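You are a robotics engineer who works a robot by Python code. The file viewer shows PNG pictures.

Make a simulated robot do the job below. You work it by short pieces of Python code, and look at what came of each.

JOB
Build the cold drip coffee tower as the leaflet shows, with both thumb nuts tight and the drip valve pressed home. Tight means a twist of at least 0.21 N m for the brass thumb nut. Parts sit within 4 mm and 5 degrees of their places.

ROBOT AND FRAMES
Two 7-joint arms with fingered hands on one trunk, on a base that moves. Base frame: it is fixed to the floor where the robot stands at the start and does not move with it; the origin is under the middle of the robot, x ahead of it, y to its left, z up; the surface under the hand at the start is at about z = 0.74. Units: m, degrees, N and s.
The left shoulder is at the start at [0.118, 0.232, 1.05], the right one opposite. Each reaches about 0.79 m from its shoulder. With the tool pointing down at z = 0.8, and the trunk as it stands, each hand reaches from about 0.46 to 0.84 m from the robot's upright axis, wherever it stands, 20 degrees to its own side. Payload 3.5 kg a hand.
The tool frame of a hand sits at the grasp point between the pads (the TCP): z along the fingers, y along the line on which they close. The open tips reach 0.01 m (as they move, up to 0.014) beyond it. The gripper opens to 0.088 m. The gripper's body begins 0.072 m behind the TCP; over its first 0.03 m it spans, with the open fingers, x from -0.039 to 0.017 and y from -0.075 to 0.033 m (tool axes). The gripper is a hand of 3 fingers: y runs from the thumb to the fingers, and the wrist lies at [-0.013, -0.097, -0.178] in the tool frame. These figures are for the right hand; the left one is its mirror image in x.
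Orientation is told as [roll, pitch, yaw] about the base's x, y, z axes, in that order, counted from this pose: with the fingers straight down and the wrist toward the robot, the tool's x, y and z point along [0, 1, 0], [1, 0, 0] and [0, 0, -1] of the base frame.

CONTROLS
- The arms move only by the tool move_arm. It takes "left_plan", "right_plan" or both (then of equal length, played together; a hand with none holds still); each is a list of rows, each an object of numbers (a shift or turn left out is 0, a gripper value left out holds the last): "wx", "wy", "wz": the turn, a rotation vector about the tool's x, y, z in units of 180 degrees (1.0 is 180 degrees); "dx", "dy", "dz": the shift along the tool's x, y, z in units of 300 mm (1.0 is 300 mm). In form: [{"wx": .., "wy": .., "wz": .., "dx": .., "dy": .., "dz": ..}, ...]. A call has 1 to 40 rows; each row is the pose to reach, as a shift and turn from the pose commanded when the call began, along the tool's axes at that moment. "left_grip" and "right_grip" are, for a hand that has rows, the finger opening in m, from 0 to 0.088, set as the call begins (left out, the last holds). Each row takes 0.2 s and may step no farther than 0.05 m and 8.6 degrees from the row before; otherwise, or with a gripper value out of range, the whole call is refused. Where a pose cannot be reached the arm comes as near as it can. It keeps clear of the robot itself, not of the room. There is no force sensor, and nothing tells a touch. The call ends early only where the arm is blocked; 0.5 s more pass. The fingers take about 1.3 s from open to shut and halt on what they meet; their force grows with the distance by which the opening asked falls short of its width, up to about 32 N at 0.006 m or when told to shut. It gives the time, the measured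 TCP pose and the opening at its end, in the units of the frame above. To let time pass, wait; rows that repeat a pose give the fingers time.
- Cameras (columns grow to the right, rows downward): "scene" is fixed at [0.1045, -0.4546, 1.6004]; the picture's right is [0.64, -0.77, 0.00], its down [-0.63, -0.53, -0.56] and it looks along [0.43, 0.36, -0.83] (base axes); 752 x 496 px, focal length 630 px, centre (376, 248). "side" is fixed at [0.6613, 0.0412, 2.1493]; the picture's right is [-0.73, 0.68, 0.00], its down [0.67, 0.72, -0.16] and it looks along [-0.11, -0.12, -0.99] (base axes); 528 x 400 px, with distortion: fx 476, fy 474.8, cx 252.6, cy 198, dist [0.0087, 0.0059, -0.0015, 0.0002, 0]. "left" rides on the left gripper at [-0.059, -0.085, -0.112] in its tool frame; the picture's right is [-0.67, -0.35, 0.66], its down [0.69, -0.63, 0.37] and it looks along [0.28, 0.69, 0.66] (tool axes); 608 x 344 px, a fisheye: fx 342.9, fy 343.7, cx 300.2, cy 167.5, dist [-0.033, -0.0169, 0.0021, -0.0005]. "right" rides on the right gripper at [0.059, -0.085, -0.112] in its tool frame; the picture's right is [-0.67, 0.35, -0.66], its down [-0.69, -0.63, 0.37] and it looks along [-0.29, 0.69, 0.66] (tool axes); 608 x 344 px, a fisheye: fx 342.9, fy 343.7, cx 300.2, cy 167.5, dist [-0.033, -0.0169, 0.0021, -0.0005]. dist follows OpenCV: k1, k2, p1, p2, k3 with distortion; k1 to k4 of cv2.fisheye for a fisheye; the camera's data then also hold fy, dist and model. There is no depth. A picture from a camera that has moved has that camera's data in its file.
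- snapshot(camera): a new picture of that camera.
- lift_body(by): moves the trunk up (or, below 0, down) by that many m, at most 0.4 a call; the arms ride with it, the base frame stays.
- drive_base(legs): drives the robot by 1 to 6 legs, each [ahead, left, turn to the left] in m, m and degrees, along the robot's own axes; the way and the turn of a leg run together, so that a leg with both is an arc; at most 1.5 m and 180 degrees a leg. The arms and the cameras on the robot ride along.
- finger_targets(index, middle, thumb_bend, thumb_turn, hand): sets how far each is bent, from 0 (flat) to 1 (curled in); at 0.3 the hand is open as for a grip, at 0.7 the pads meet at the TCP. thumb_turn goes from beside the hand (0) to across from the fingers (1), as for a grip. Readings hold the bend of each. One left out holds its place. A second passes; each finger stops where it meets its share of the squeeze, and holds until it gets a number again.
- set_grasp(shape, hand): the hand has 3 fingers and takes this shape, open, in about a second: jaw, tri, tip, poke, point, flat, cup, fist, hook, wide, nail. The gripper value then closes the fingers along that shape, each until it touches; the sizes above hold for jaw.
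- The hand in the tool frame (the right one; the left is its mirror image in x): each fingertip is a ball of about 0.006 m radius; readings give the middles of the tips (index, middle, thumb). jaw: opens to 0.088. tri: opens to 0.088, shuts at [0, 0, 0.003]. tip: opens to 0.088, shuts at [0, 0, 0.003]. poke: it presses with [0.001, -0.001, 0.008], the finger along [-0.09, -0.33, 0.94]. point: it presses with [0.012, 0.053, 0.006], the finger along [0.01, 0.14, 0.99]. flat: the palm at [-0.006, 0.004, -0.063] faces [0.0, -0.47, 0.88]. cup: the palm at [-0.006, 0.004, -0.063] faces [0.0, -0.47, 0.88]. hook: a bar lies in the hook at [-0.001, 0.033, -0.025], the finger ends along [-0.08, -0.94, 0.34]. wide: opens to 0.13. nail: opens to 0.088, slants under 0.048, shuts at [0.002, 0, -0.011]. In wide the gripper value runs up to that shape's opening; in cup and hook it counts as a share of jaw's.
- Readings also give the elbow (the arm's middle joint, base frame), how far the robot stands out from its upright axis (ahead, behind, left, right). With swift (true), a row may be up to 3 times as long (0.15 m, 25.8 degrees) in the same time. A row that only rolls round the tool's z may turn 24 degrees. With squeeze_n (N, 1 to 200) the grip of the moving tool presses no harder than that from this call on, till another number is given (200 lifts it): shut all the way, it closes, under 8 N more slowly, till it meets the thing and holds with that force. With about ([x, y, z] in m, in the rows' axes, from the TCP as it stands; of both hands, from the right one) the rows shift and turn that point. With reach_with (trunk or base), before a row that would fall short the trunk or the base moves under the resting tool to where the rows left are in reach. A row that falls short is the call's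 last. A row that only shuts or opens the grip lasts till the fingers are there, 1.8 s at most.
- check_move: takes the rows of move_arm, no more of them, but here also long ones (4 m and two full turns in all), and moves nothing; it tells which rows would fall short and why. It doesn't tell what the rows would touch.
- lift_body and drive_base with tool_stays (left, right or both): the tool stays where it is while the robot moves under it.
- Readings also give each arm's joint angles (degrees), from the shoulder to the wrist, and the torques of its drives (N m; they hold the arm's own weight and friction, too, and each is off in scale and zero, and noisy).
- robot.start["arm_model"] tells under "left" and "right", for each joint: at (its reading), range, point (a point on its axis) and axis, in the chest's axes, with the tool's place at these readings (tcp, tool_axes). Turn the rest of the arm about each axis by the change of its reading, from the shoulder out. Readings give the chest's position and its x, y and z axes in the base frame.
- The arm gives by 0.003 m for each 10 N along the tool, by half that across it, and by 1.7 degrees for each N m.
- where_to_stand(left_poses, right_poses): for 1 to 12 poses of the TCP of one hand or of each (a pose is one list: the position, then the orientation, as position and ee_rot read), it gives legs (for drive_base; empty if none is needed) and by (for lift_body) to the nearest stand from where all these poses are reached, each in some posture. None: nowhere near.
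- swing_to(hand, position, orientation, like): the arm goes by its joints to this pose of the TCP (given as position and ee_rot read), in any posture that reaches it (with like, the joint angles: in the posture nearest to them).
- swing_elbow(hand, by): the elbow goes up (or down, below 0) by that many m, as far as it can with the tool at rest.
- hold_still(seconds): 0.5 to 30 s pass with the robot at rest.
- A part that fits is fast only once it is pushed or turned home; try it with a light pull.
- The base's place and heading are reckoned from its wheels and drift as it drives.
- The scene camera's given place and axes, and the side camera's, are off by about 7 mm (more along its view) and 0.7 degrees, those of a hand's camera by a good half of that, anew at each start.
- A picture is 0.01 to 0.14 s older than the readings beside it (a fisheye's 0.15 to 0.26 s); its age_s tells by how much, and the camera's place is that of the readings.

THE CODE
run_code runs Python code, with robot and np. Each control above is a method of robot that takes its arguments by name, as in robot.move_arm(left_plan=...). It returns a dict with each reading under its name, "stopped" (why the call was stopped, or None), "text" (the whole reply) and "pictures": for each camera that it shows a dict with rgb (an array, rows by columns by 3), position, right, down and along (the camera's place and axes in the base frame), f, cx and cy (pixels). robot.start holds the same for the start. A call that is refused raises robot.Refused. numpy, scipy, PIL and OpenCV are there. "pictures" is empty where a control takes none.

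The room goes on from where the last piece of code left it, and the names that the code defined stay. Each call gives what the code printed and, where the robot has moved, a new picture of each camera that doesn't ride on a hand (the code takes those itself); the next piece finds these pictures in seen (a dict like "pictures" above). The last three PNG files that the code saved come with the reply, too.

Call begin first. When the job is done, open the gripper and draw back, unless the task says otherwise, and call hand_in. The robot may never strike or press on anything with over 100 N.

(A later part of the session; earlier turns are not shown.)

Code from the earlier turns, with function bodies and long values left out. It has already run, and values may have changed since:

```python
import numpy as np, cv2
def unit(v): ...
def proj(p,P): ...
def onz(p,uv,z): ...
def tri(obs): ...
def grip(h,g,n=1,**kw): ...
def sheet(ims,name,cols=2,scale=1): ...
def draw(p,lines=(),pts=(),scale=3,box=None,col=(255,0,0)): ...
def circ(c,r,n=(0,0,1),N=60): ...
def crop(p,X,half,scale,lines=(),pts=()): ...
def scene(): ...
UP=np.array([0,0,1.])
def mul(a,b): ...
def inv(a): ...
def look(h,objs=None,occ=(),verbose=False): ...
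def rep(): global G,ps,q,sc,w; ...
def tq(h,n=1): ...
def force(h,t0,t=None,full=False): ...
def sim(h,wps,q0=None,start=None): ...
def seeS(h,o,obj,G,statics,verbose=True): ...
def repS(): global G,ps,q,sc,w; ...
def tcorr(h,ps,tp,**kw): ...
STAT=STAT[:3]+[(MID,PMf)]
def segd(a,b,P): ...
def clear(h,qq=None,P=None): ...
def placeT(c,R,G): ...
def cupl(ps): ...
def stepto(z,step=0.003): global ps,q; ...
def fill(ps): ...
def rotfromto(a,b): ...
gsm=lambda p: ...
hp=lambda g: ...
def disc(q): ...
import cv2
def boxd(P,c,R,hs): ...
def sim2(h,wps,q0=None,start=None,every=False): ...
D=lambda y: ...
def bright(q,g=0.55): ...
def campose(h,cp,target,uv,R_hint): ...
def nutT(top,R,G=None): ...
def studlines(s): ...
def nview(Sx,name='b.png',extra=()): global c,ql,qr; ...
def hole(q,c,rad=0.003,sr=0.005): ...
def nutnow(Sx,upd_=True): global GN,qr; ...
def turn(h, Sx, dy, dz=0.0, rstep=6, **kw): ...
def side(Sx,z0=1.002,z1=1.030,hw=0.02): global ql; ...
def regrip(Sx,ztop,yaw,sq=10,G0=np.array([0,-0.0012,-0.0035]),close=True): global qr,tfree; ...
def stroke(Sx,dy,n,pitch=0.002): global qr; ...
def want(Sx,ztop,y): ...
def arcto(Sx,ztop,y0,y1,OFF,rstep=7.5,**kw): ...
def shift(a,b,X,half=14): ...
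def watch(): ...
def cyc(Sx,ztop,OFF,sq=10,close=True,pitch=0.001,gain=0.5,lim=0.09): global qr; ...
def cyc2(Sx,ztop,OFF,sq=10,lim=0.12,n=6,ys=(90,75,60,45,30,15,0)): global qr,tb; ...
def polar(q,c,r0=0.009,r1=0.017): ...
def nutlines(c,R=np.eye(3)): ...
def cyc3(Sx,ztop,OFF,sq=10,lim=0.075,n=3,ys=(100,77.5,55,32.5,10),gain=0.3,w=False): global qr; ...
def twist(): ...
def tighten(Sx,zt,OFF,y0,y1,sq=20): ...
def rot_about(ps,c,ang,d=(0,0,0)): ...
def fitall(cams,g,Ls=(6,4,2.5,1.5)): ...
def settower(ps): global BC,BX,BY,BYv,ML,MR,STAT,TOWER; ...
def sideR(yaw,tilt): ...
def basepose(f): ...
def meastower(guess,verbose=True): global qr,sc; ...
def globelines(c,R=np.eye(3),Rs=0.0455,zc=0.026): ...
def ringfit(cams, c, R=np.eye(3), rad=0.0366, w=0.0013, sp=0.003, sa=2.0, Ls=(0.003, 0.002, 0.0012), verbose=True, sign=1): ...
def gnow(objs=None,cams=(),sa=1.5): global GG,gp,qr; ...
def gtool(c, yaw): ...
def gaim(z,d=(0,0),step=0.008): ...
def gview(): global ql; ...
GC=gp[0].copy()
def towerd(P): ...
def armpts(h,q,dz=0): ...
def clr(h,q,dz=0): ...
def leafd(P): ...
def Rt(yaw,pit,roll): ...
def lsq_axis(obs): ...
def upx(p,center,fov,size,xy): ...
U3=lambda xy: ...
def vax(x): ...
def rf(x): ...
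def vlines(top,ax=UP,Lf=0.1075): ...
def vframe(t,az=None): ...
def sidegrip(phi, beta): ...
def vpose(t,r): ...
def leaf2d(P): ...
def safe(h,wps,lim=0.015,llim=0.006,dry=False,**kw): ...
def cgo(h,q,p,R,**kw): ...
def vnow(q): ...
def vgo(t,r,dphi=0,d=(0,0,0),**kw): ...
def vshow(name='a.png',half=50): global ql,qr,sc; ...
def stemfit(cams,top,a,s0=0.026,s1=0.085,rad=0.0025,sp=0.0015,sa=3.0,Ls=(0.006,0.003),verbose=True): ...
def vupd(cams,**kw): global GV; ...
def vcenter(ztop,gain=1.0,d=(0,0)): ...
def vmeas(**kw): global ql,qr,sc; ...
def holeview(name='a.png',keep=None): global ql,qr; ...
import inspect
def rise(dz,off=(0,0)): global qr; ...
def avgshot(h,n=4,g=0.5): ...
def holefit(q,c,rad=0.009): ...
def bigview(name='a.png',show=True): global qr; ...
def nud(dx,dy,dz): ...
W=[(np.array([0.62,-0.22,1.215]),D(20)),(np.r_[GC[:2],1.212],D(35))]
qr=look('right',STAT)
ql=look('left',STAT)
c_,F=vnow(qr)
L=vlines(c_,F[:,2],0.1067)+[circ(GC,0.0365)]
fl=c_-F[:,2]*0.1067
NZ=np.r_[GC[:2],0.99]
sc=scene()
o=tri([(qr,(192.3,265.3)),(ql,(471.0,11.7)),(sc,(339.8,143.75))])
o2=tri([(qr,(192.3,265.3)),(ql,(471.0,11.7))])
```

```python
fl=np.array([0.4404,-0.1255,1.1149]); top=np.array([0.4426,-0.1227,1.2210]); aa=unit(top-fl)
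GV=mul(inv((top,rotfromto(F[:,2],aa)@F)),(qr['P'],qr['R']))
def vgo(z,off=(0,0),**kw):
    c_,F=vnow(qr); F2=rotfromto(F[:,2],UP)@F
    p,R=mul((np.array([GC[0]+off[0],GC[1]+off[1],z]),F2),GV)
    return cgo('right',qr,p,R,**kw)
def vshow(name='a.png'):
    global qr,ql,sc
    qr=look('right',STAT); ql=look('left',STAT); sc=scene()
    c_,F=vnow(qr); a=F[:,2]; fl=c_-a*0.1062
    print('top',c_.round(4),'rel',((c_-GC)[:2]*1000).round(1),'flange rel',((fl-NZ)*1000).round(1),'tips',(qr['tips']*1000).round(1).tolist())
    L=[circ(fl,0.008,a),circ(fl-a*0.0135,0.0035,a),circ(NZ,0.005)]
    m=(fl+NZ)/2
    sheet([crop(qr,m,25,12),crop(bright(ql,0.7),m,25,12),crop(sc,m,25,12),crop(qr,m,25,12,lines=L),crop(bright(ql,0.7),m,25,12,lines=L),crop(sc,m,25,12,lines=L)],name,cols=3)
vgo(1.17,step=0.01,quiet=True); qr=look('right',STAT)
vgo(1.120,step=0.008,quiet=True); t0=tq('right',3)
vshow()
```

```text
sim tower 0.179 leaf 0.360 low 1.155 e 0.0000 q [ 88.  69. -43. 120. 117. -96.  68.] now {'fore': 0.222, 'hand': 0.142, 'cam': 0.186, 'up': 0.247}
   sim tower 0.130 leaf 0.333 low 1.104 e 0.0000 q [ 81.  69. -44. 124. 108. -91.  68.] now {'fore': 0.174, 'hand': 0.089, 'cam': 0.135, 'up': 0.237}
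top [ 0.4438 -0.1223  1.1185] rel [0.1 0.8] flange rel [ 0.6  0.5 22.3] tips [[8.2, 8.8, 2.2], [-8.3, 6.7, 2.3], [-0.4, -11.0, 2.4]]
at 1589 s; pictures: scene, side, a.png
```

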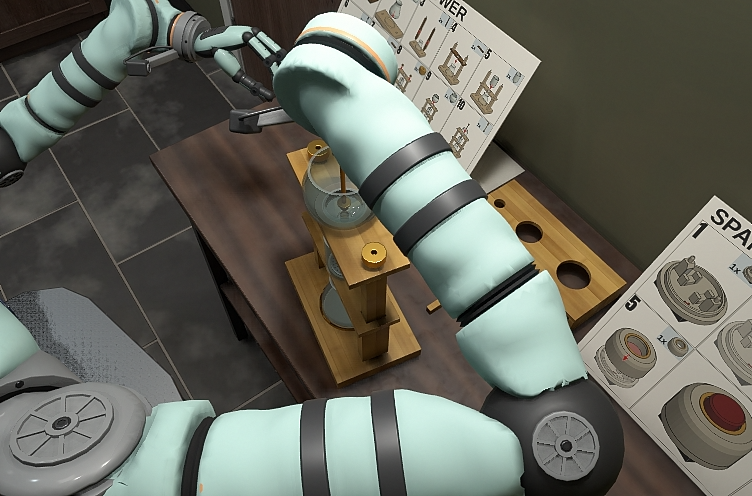

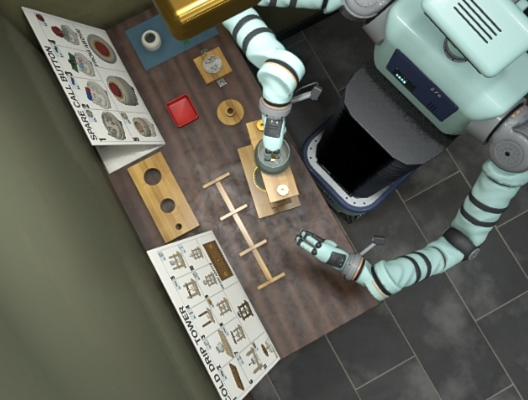

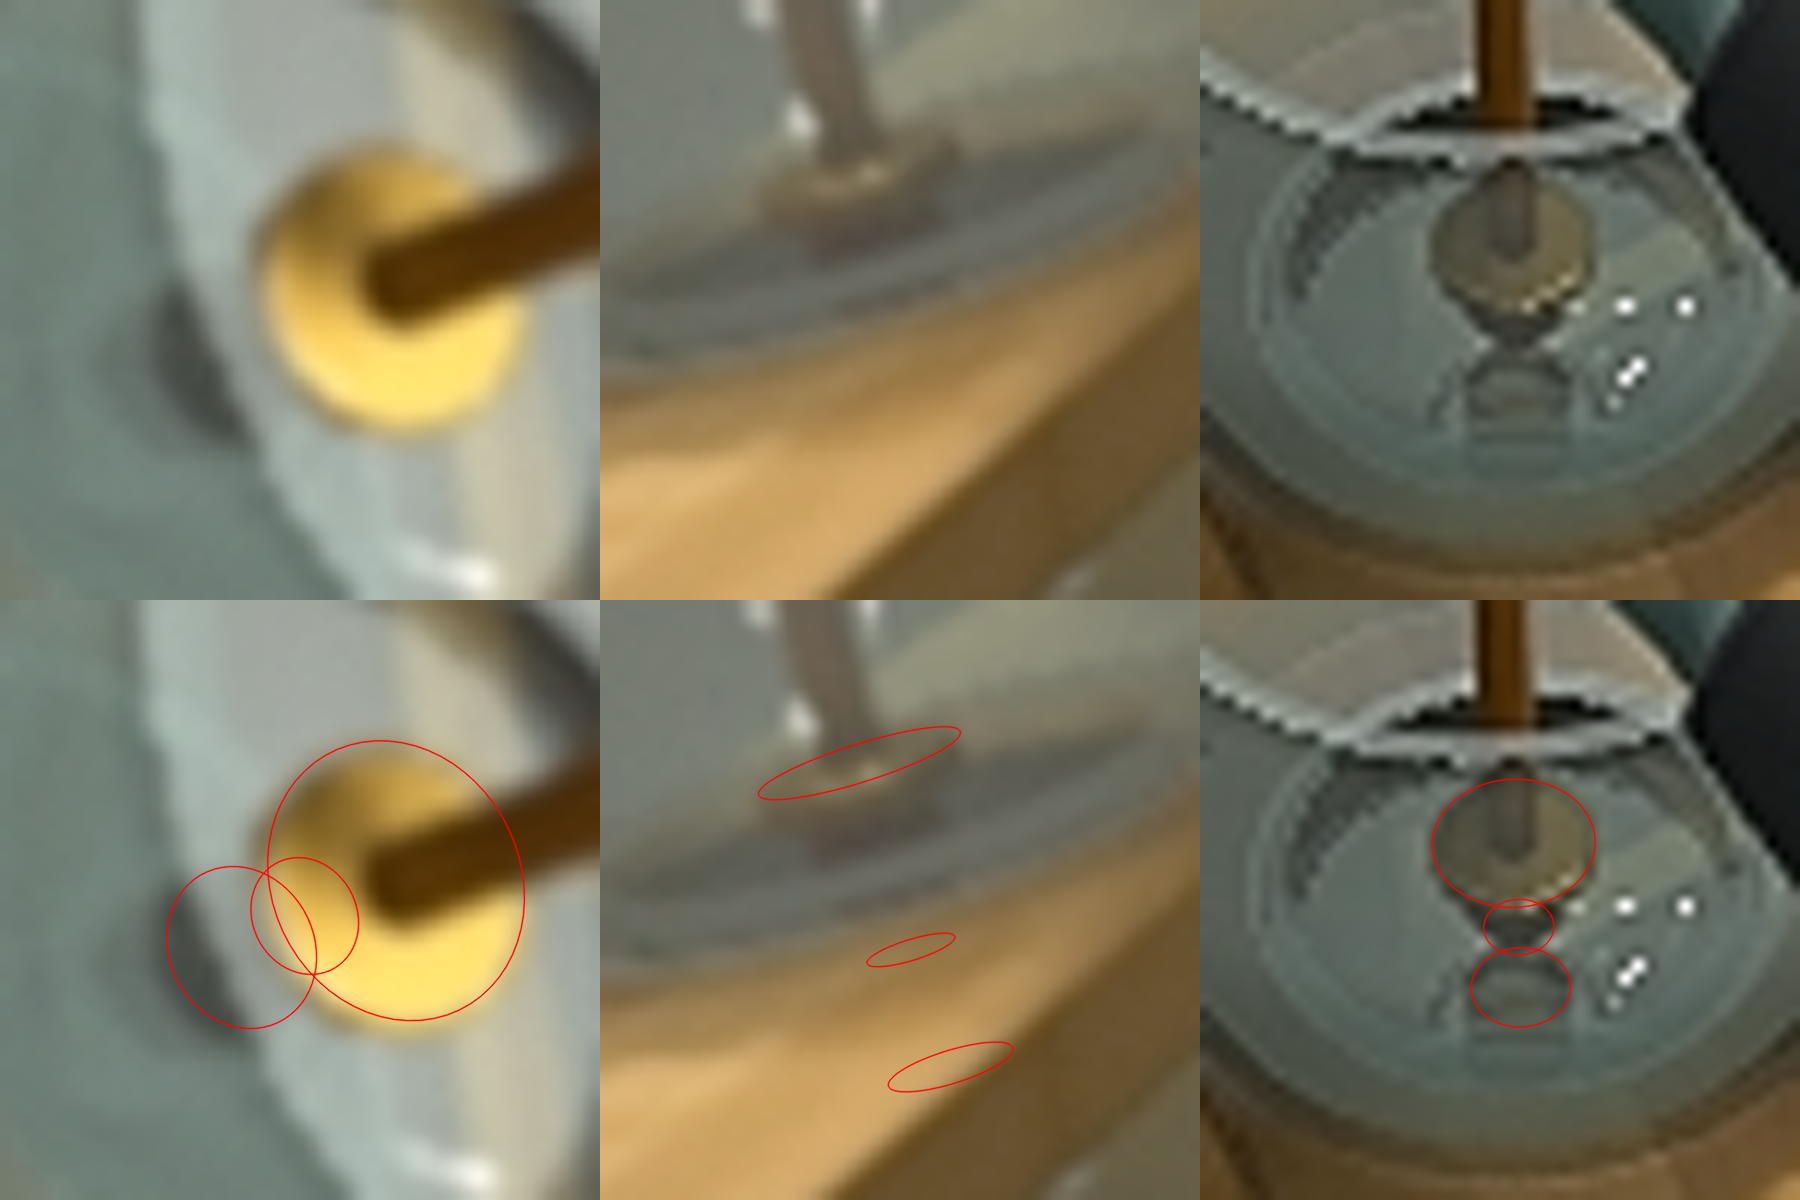

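```python
for z in [1.113,1.109,1.106,1.103,1.101,1.099,1.097,1.095]:
    vgo(z,quiet=True); f=force('right',t0,tq('right',2)); qr=look('right',STAT); c_,F=vnow(qr)
    print(z,c_.round(4),f,(qr['tips']*1000).round(1).tolist())
    if f[2]>3: break
vshow()
```

```text
sim tower 0.125 leaf 0.331 low 1.098 e 0.0002 q [ 79.  68. -43. 125. 107. -91.  68.] now {'fore': 0.17, 'hand': 0.085, 'cam': 0.131, 'up': 0.236}
1.113 [ 0.4438 -0.1227  1.1144] [-0.1 -0.   0.3] [[8.2, 8.8, 2.2], [-8.3, 6.7, 2.3], [-0.4, -11.0, 2.4]]
   sim tower 0.120 leaf 0.328 low 1.093 e 0.0002 q [ 78.  68. -43. 125. 106. -91.  68.] now {'fore': 0.167, 'hand': 0.08, 'cam': 0.126, 'up': 0.236}
1.109 [ 0.4432 -0.1239  1.1096] [-0.4 -0.   0.5] [[8.2, 8.8, 2.2], [-8.3, 6.7, 2.3], [-0.4, -11.0, 2.4]]
   sim tower 0.117 leaf 0.326 low 1.089 e 0.0002 q [ 77.  68. -43. 125. 105. -91.  68.] now {'fore': 0.162, 'hand': 0.076, 'cam': 0.122, 'up': 0.235}
1.106 [ 0.4449 -0.1222  1.1058] [-0.3 -0.   0.3] [[8.2, 8.8, 2.2], [-8.3, 6.7, 2.3], [-0.4, -11.0, 2.4]]
   sim tower 0.115 leaf 0.326 low 1.086 e 0.0001 q [ 77.  68. -43. 126. 105. -90.  68.] now {'fore': 0.16, 'hand': 0.072, 'cam': 0.12, 'up': 0.235}
1.103 [ 0.4434 -0.1233  1.1022] [0.3 0.1 0.1] [[8.9, 8.0, 3.8], [-8.3, 6.7, 2.3], [0.1, -12.5, 2.2]]
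   sim tower 0.114 leaf 0.325 low 1.085 e 0.0001 q [ 77.  68. -43. 126. 105. -90.  68.] now {'fore': 0.159, 'hand': 0.072, 'cam': 0.12, 'up': 0.235}
1.101 [ 0.4439 -0.1229  1.1014] [-0.1  0.2  0.4] [[8.4, 8.8, 3.0], [-8.3, 6.7, 2.3], [0.8, -11.5, 3.7]]
   sim tower 0.112 leaf 0.324 low 1.083 e 0.0001 q [ 76.  68. -43. 126. 104. -90.  68.] now {'fore': 0.157, 'hand': 0.07, 'cam': 0.118, 'up': 0.235}
1.099 [ 0.4429 -0.1238  1.099 ] [-0.   0.1  0.3] [[8.4, 8.8, 3.0], [-8.3, 6.7, 2.3], [0.8, -11.5, 3.7]]
   sim tower 0.109 leaf 0.322 low 1.081 e 0.0001 q [ 76.  68. -43. 126. 104. -89.  67.] now {'fore': 0.156, 'hand': 0.069, 'cam': 0.117, 'up': 0.235}
1.097 [ 0.4434 -0.1222  1.098 ] [-1.2 -1.   3.9] [[8.6, 8.4, 3.2], [-8.3, 6.7, 2.3], [-0.3, -12.5, 3.1]]
top [ 0.4434 -0.1222  1.098 ] rel [-0.3  0.9] flange rel [-0.3  1.4  1.8] tips [[8.6, 8.4, 3.2], [-8.3, 6.7, 2.3], [-0.3, -12.5, 3.1]]
at 1605 s; pictures: scene, side, a.png
```

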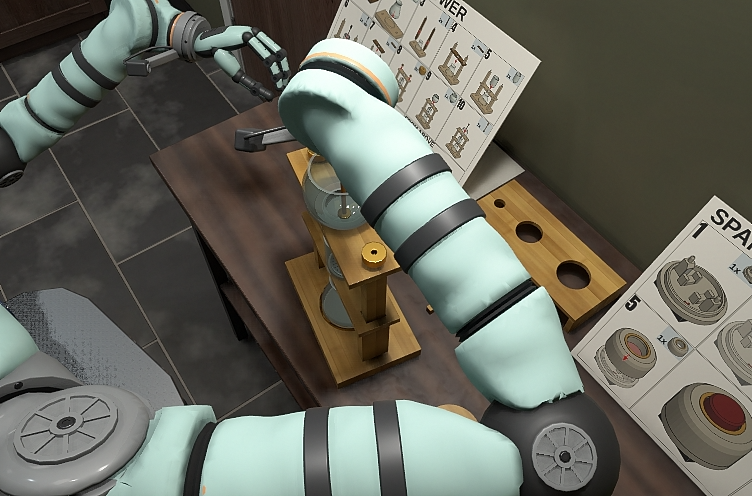

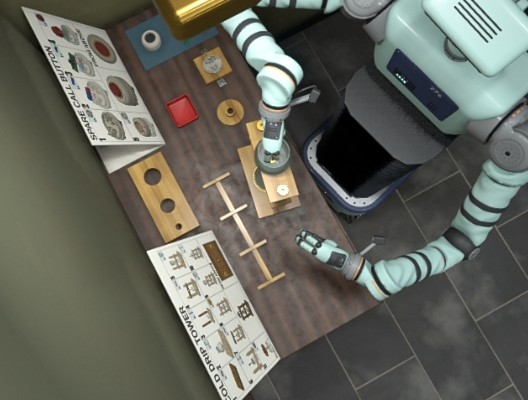

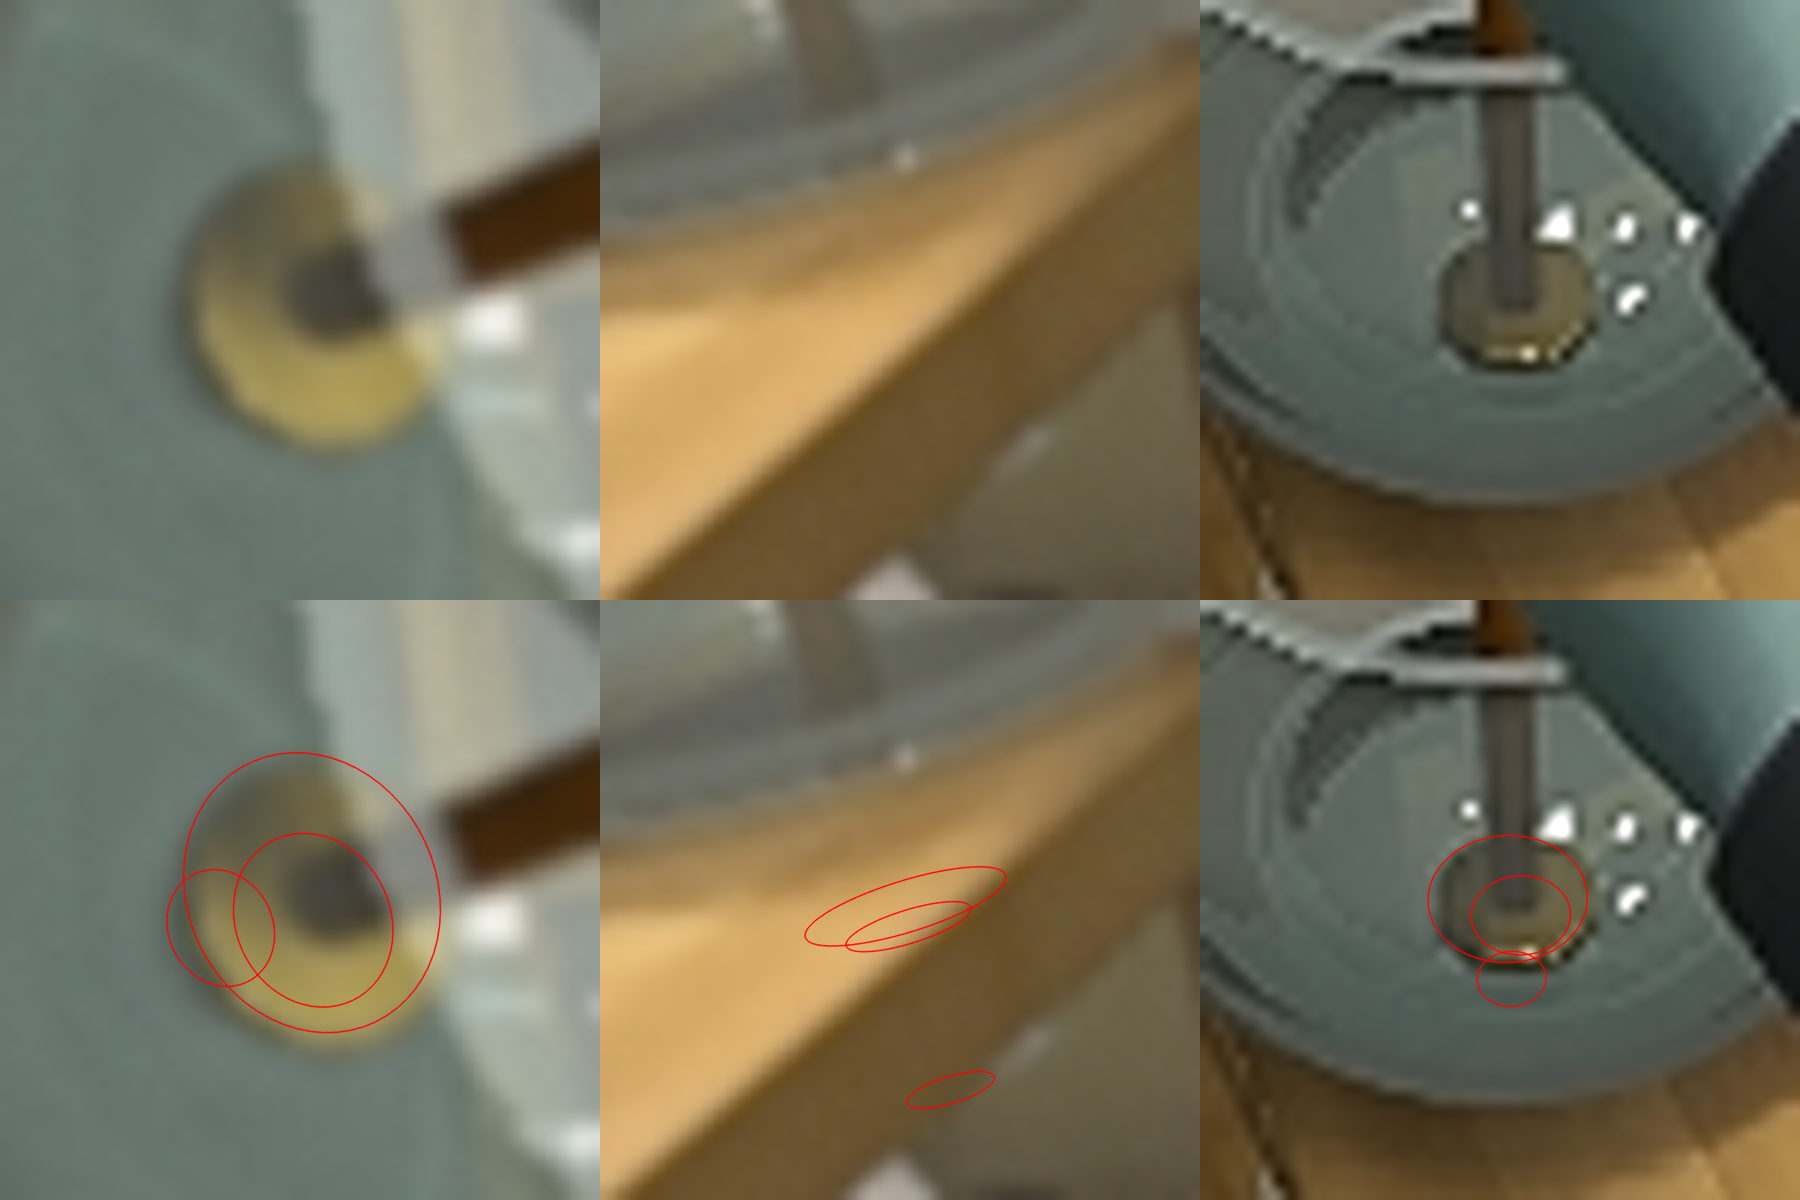

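```python
def scavg(n=4):
    s=dict(scene()); s['lin']=np.mean([s['rgb'].astype(float)]+[scene()['rgb'].astype(float) for i in range(n-1)],0); s['rgb']=s['lin'].astype(np.uint8); return s
SCS=[scavg()]
grip('right',0.0,squeeze_n=16)
qr=look('right',STAT); print(vnow(qr)[0],force('right',t0,tq('right',2)),(qr['tips']*1000).round(1).tolist())
SCS.append(scavg())
for i in range(4):
    f=nud(0.15,-0.15,-1.0); qr=look('right',STAT); print(vnow(qr)[0].round(4),(qr['tips']*1000).round(1).tolist()); SCS.append(scavg())
    if f[2]>13 or np.hypot(f[0],f[1])>3.5: break
sheet([crop(s,NZ,14,14,lines=[circ(NZ+UP*0.0018,0.008)]) for s in SCS],'a.png',cols=3)
```

```text
right t 1605.2 pos [ 0.4449 -0.1237  1.0893] rpy [0.8, -1.9, 35.1] gap 0.0061 err mm [-1.6  0.   2.6] deg [-0.  -0.   0.1]
   q [76.9, 68.1, -43.2, 126.4, 104.6, -89.9, 68.1] tq [9.46, 3.68, 4.33, 0.61, -0.33, 0.16, -0.01] bend [0.67, 0.69, 0.66, 1.0] elbow [0.2773, -0.4564, 1.1825]
[ 0.4434 -0.1223  1.0979] [-0.8 -0.9  3.9] [[8.6, 8.4, 3.2], [-7.3, 7.1, 2.9], [0.9, -11.3, 2.1]]
   sim tower 0.108 leaf 0.322 low 1.080 e 0.0002 q [ 76.  68. -43. 126. 103. -89.  67.] now {'fore': 0.155, 'hand': 0.069, 'cam': 0.117, 'up': 0.234}
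F [-0.6 -0.8  5.4]
[ 0.4432 -0.1225  1.0982] [[8.6, 8.4, 3.2], [-7.3, 7.1, 2.9], [0.9, -11.3, 2.1]]
   sim tower 0.107 leaf 0.321 low 1.079 e 0.0002 q [ 75.  68. -43. 126. 103. -89.  67.] now {'fore': 0.156, 'hand': 0.068, 'cam': 0.117, 'up': 0.236}
F [0.2 0.2 6.5]
[ 0.4431 -0.1234  1.0981] [[9.1, 8.0, 3.3], [-7.3, 7.1, 2.9], [0.6, -11.0, 2.5]]
   sim tower 0.106 leaf 0.320 low 1.078 e 0.0000 q [ 75.  68. -43. 125. 103. -89.  67.] now {'fore': 0.155, 'hand': 0.068, 'cam': 0.116, 'up': 0.236}
F [-0.6 -0.1  7.6]
[ 0.4431 -0.1227  1.0973] [[8.3, 8.5, 3.3], [-8.3, 7.3, 2.3], [0.5, -9.9, 2.3]]
   sim tower 0.106 leaf 0.320 low 1.077 e 0.0000 q [ 75.  68. -43. 125. 103. -89.  67.] now {'fore': 0.156, 'hand': 0.068, 'cam': 0.117, 'up': 0.237}
F [0.3 1.  8.8]
[ 0.443  -0.1229  1.0972] [[8.3, 8.5, 3.3], [-8.3, 7.3, 2.3], [0.5, -9.9, 2.3]]
at 1615 s; pictures: scene, side, a.png
```

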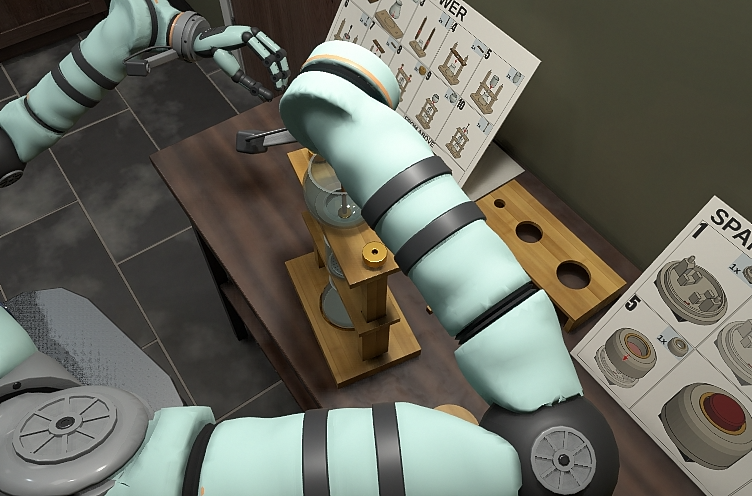

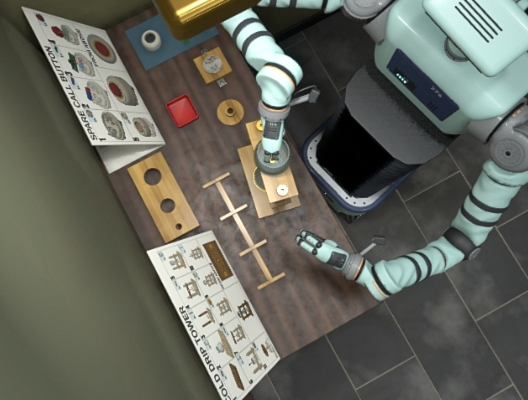

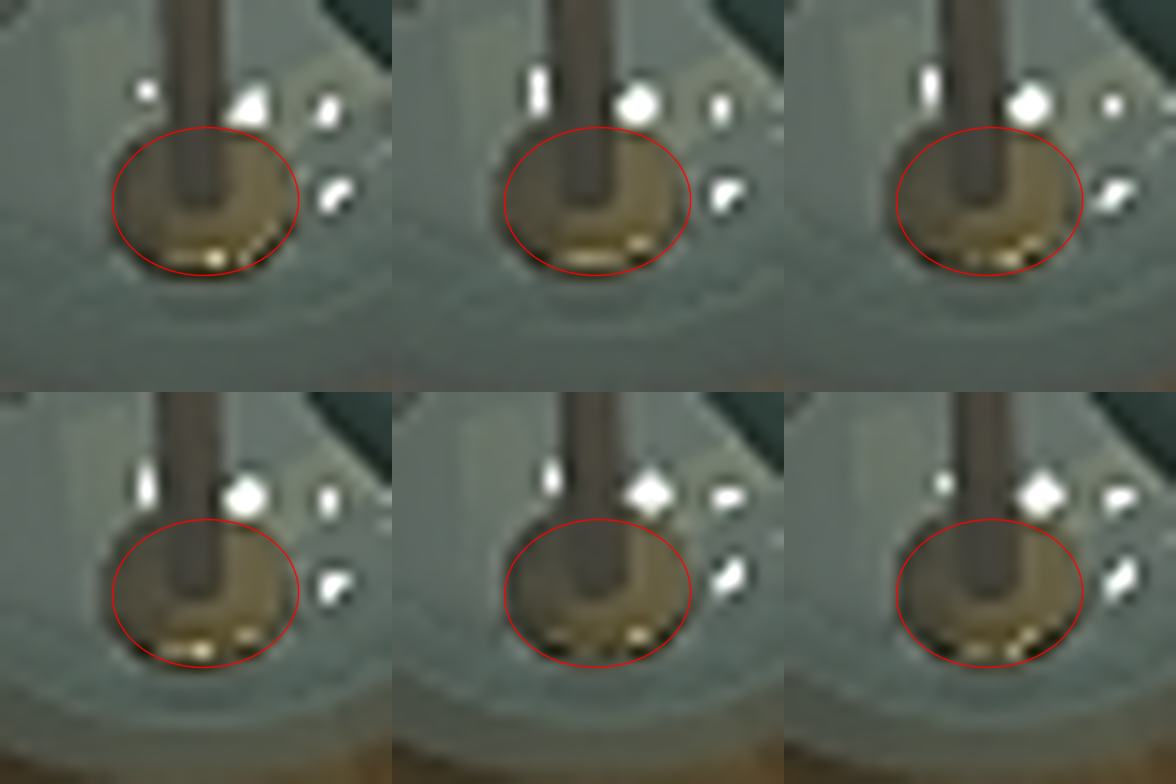

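```python
grip('right',0.0,squeeze_n=26)
qr=look('right',STAT); print(vnow(qr)[0],force('right',t0,tq('right',2)),(qr['tips']*1000).round(1).tolist())
SCS=[scavg()]; KN=[crop(bright(qr,0.6),vnow(qr)[0]-UP*0.01,35,5)]
f=np.zeros(3)
for i in range(5):
    f=nud(f[0]*0.15,f[1]*0.15,-1.5); qr=look('right',STAT); print(vnow(qr)[0].round(4),(qr['tips']*1000).round(1).tolist()); SCS.append(scavg()); KN.append(crop(bright(qr,0.6),vnow(qr)[0]-UP*0.01,35,5))
    if f[2]>20 or np.hypot(f[0],f[1])>3.5: break
sheet([crop(s,NZ,14,14,lines=[circ(NZ+UP*0.0018,0.008)]) for s in SCS],'a.png',cols=3); sheet(KN,'b.png',cols=3)
```

```text
right t 1615.2 pos [ 0.4452 -0.1262  1.0891] rpy [1.0, -2.0, 35.3] gap 0.006 err mm [-1.9 -1.9  6.4] deg [0.2 0.  0.3]
   q [76.3, 68.3, -43.0, 126.4, 104.1, -89.4, 67.6] tq [7.13, 3.73, 2.88, 0.25, 0.01, -0.25, -0.13] bend [0.68, 0.7, 0.65, 1.0] elbow [0.2753, -0.4577, 1.1825]
[ 0.4439 -0.1245  1.0969] [ 0.  -0.4  8. ] [[9.0, 8.4, 2.4], [-8.4, 5.2, 2.5], [1.4, -8.8, 1.7]]
   sim tower 0.104 leaf 0.319 low 1.075 e 0.0000 q [ 75.  68. -43. 126. 103. -89.  67.] now {'fore': 0.155, 'hand': 0.068, 'cam': 0.116, 'up': 0.236}
F [-0.2 -1.   8.7]
[ 0.4436 -0.1238  1.0958] [[8.0, 10.0, 2.4], [-8.2, 3.7, 1.7], [0.2, -9.3, 2.2]]
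   sim tower 0.103 leaf 0.318 low 1.074 e 0.0000 q [ 75.  68. -43. 126. 102. -89.  66.] now {'fore': 0.154, 'hand': 0.067, 'cam': 0.115, 'up': 0.236}
F [-0.2  0.2 11.2]
[ 0.4435 -0.1238  1.0956] [[7.1, 10.6, 3.6], [-8.2, 3.7, 1.7], [-0.3, -9.3, 0.7]]
   sim tower 0.102 leaf 0.318 low 1.072 e 0.0000 q [ 74.  68. -44. 126. 102. -88.  67.] now {'fore': 0.153, 'hand': 0.066, 'cam': 0.114, 'up': 0.236}
F [-0.5 -0.3 14.3]
[ 0.443  -0.1236  1.0954] [[8.4, 9.6, 2.7], [-8.2, 3.7, 1.7], [-0.3, -9.3, 0.7]]
   sim tower 0.100 leaf 0.317 low 1.071 e 0.0000 q [ 74.  67. -44. 126. 102. -88.  66.] now {'fore': 0.153, 'hand': 0.065, 'cam': 0.114, 'up': 0.236}
F [ 0.9  0.6 15.1]
[ 0.4428 -0.1235  1.0953] [[6.8, 10.4, 3.0], [-8.2, 3.7, 1.7], [-0.3, -9.3, 0.7]]
   sim tower 0.099 leaf 0.316 low 1.069 e 0.0000 q [ 74.  67. -44. 126. 101. -88.  66.] now {'fore': 0.152, 'hand': 0.065, 'cam': 0.113, 'up': 0.236}
F [ 2.5  0.2 16.9]
[ 0.4432 -0.1242  1.0943] [[6.8, 10.4, 3.0], [-7.1, 3.1, 0.8], [-0.3, -9.3, 0.7]]
at 1627 s; pictures: scene, side, a.png, b.png
```

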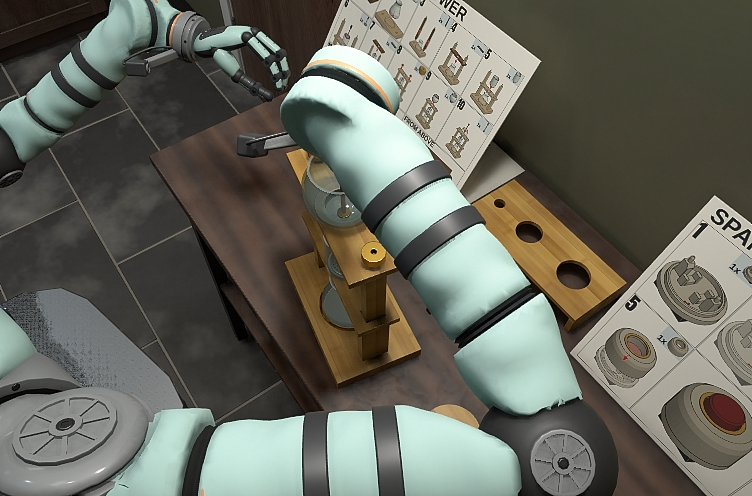

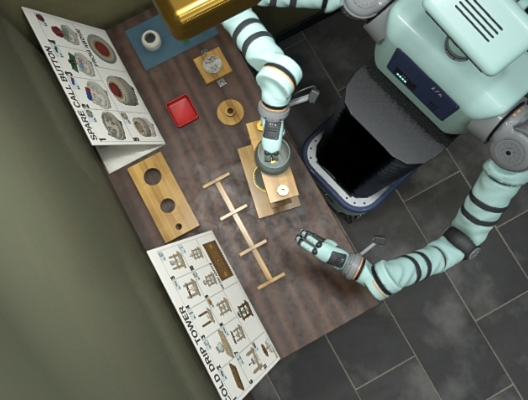

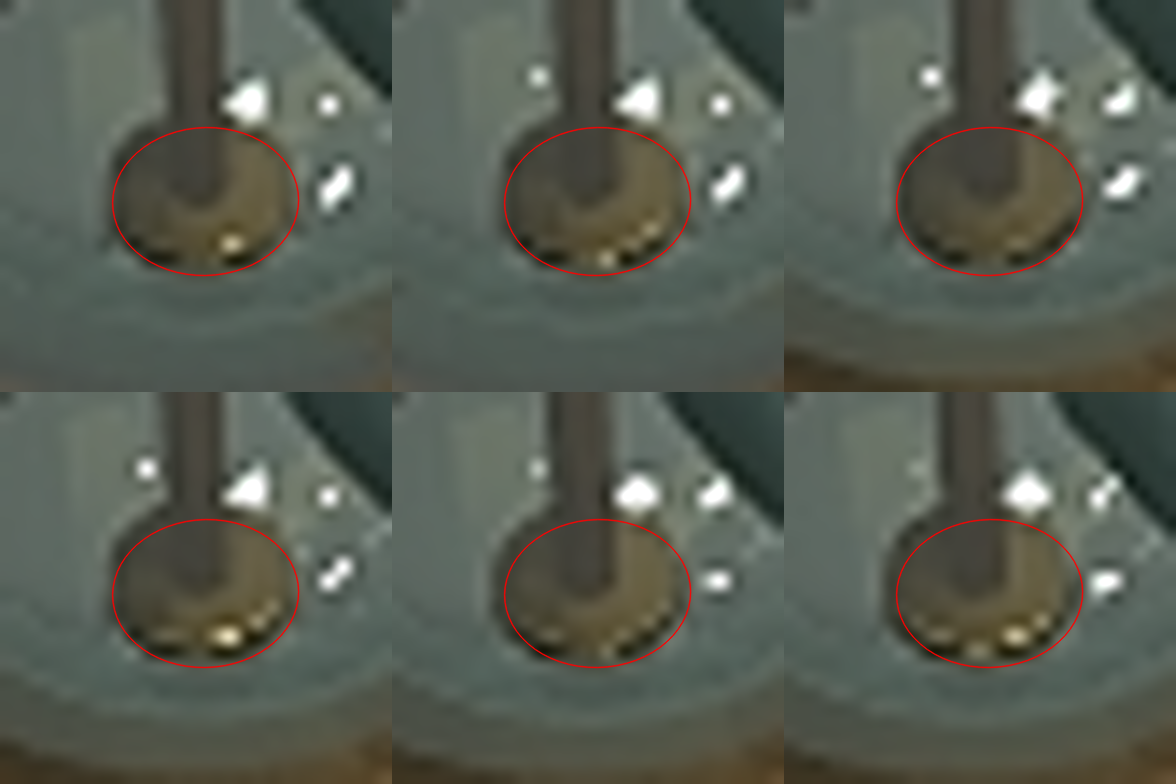

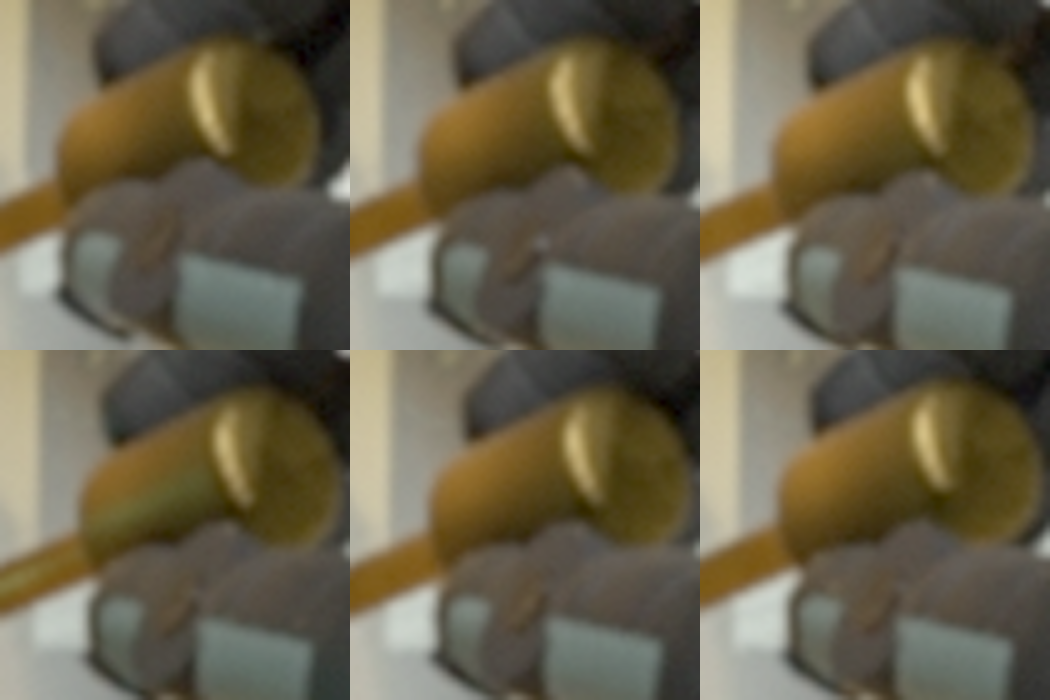

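```python
nud(-0.3,0,4); nud(-0.2,0,3)
grip('right',0.0,squeeze_n=14)
qr=look('right',STAT); print(vnow(qr)[0],force('right',t0,tq('right',2)),(qr['tips']*1000).round(1).tolist())
SCS=[]; LS=[]
f=np.zeros(3)
for i in range(6):
    f=nud(f[0]*0.15,f[1]*0.15,1.5); qr=look('right',STAT); print(vnow(qr)[0].round(4),(qr['tips']*1000).round(1).tolist()); SCS.append(scavg()); LS.append(avgshot('left',2,0.7))
    if f[2]<-3.5 or vnow(qr)[0][2]>1.1025: break
sheet([crop(s,NZ+UP*0.02,40,7,lines=[circ(NZ+UP*0.0018,0.008),circ(GC,0.0365)]) for s in SCS],'a.png',cols=3); sheet([crop(s,GC-UP*0.02,75,4,lines=[circ(GC,0.0375)]) for s in LS],'b.png',cols=3)
```

```text
sim tower 0.103 leaf 0.318 low 1.073 e 0.0000 q [ 75.  67. -44. 126. 102. -89.  67.] now {'fore': 0.153, 'hand': 0.065, 'cam': 0.114, 'up': 0.237}
F [ 1.5  1.3 11.6]
   sim tower 0.105 leaf 0.320 low 1.076 e 0.0000 q [ 75.  68. -44. 125. 103. -89.  67.] now {'fore': 0.152, 'hand': 0.064, 'cam': 0.113, 'up': 0.235}
F [ 0.2 -0.6  5.6]
right t 1630.1 pos [ 0.4455 -0.1249  1.0869] rpy [1.0, -2.0, 35.2] gap 0.0047 err mm [-1.1 -0.5  4.7] deg [0.2 0.  0.2]
   q [76.1, 68.3, -43.2, 126.6, 103.9, -89.2, 67.5] tq [9.37, 2.52, 3.18, 0.67, 0.38, -0.03, -0.11] bend [0.65, 0.71, 0.66, 1.0] elbow [0.273, -0.4561, 1.1812]
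[ 0.443  -0.1244  1.0948] [-0.7 -0.7  6.5] [[8.1, 11.5, 4.1], [-7.9, 1.0, -0.3], [-1.9, -9.2, 0.4]]
   sim tower 0.107 leaf 0.321 low 1.078 e 0.0001 q [ 75.  68. -43. 126. 103. -89.  67.] now {'fore': 0.152, 'hand': 0.065, 'cam': 0.113, 'up': 0.235}
F [-0.5 -0.8  3.7]
[ 0.4435 -0.1245  1.0953] [[8.1, 11.5, 4.1], [-7.3, 1.8, 0.9], [-0.9, -9.7, 2.0]]
   sim tower 0.108 leaf 0.321 low 1.079 e 0.0001 q [ 76.  68. -43. 126. 103. -89.  67.] now {'fore': 0.152, 'hand': 0.065, 'cam': 0.114, 'up': 0.234}
F [1.3 0.6 1.9]
[ 0.4443 -0.1245  1.0955] [[7.1, 12.0, 3.8], [-8.4, 3.0, 2.4], [-0.9, -8.4, 2.7]]
   sim tower 0.109 leaf 0.322 low 1.081 e 0.0001 q [ 76.  68. -43. 126. 104. -89.  67.] now {'fore': 0.154, 'hand': 0.067, 'cam': 0.115, 'up': 0.235}
F [-0.1  0.1 -1.2]
[ 0.4448 -0.1237  1.0964] [[7.1, 12.0, 3.8], [-8.4, 3.0, 2.4], [-0.9, -8.4, 2.7]]
   sim tower 0.111 leaf 0.323 low 1.082 e 0.0001 q [ 76.  68. -43. 126. 104. -89.  67.] now {'fore': 0.155, 'hand': 0.068, 'cam': 0.116, 'up': 0.236}
F [-0.5  0.1 -0.9]
[ 0.4439 -0.1246  1.0976] [[6.8, 12.5, 3.3], [-8.4, 3.0, 2.4], [-1.0, -8.9, 2.1]]
   sim tower 0.112 leaf 0.323 low 1.084 e 0.0001 q [ 76.  68. -43. 126. 104. -89.  67.] now {'fore': 0.158, 'hand': 0.07, 'cam': 0.118, 'up': 0.236}
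F [-0.   0.2 -1. ]
[ 0.444  -0.1245  1.0994] [[8.1, 12.1, 3.6], [-8.3, 3.1, 0.2], [-1.1, -7.8, 0.9]]
   sim tower 0.113 leaf 0.324 low 1.085 e 0.0001 q [ 77.  68. -43. 126. 104. -90.  67.] now {'fore': 0.159, 'hand': 0.071, 'cam': 0.119, 'up': 0.236}
F [-0.1 -0.1 -1.4]
[ 0.4438 -0.1245  1.1003] [[8.2, 10.3, 3.6], [-7.1, 3.4, 1.1], [-2.6, -8.4, 1.7]]
at 1651 s; pictures: scene, side, a.png, b.png
```

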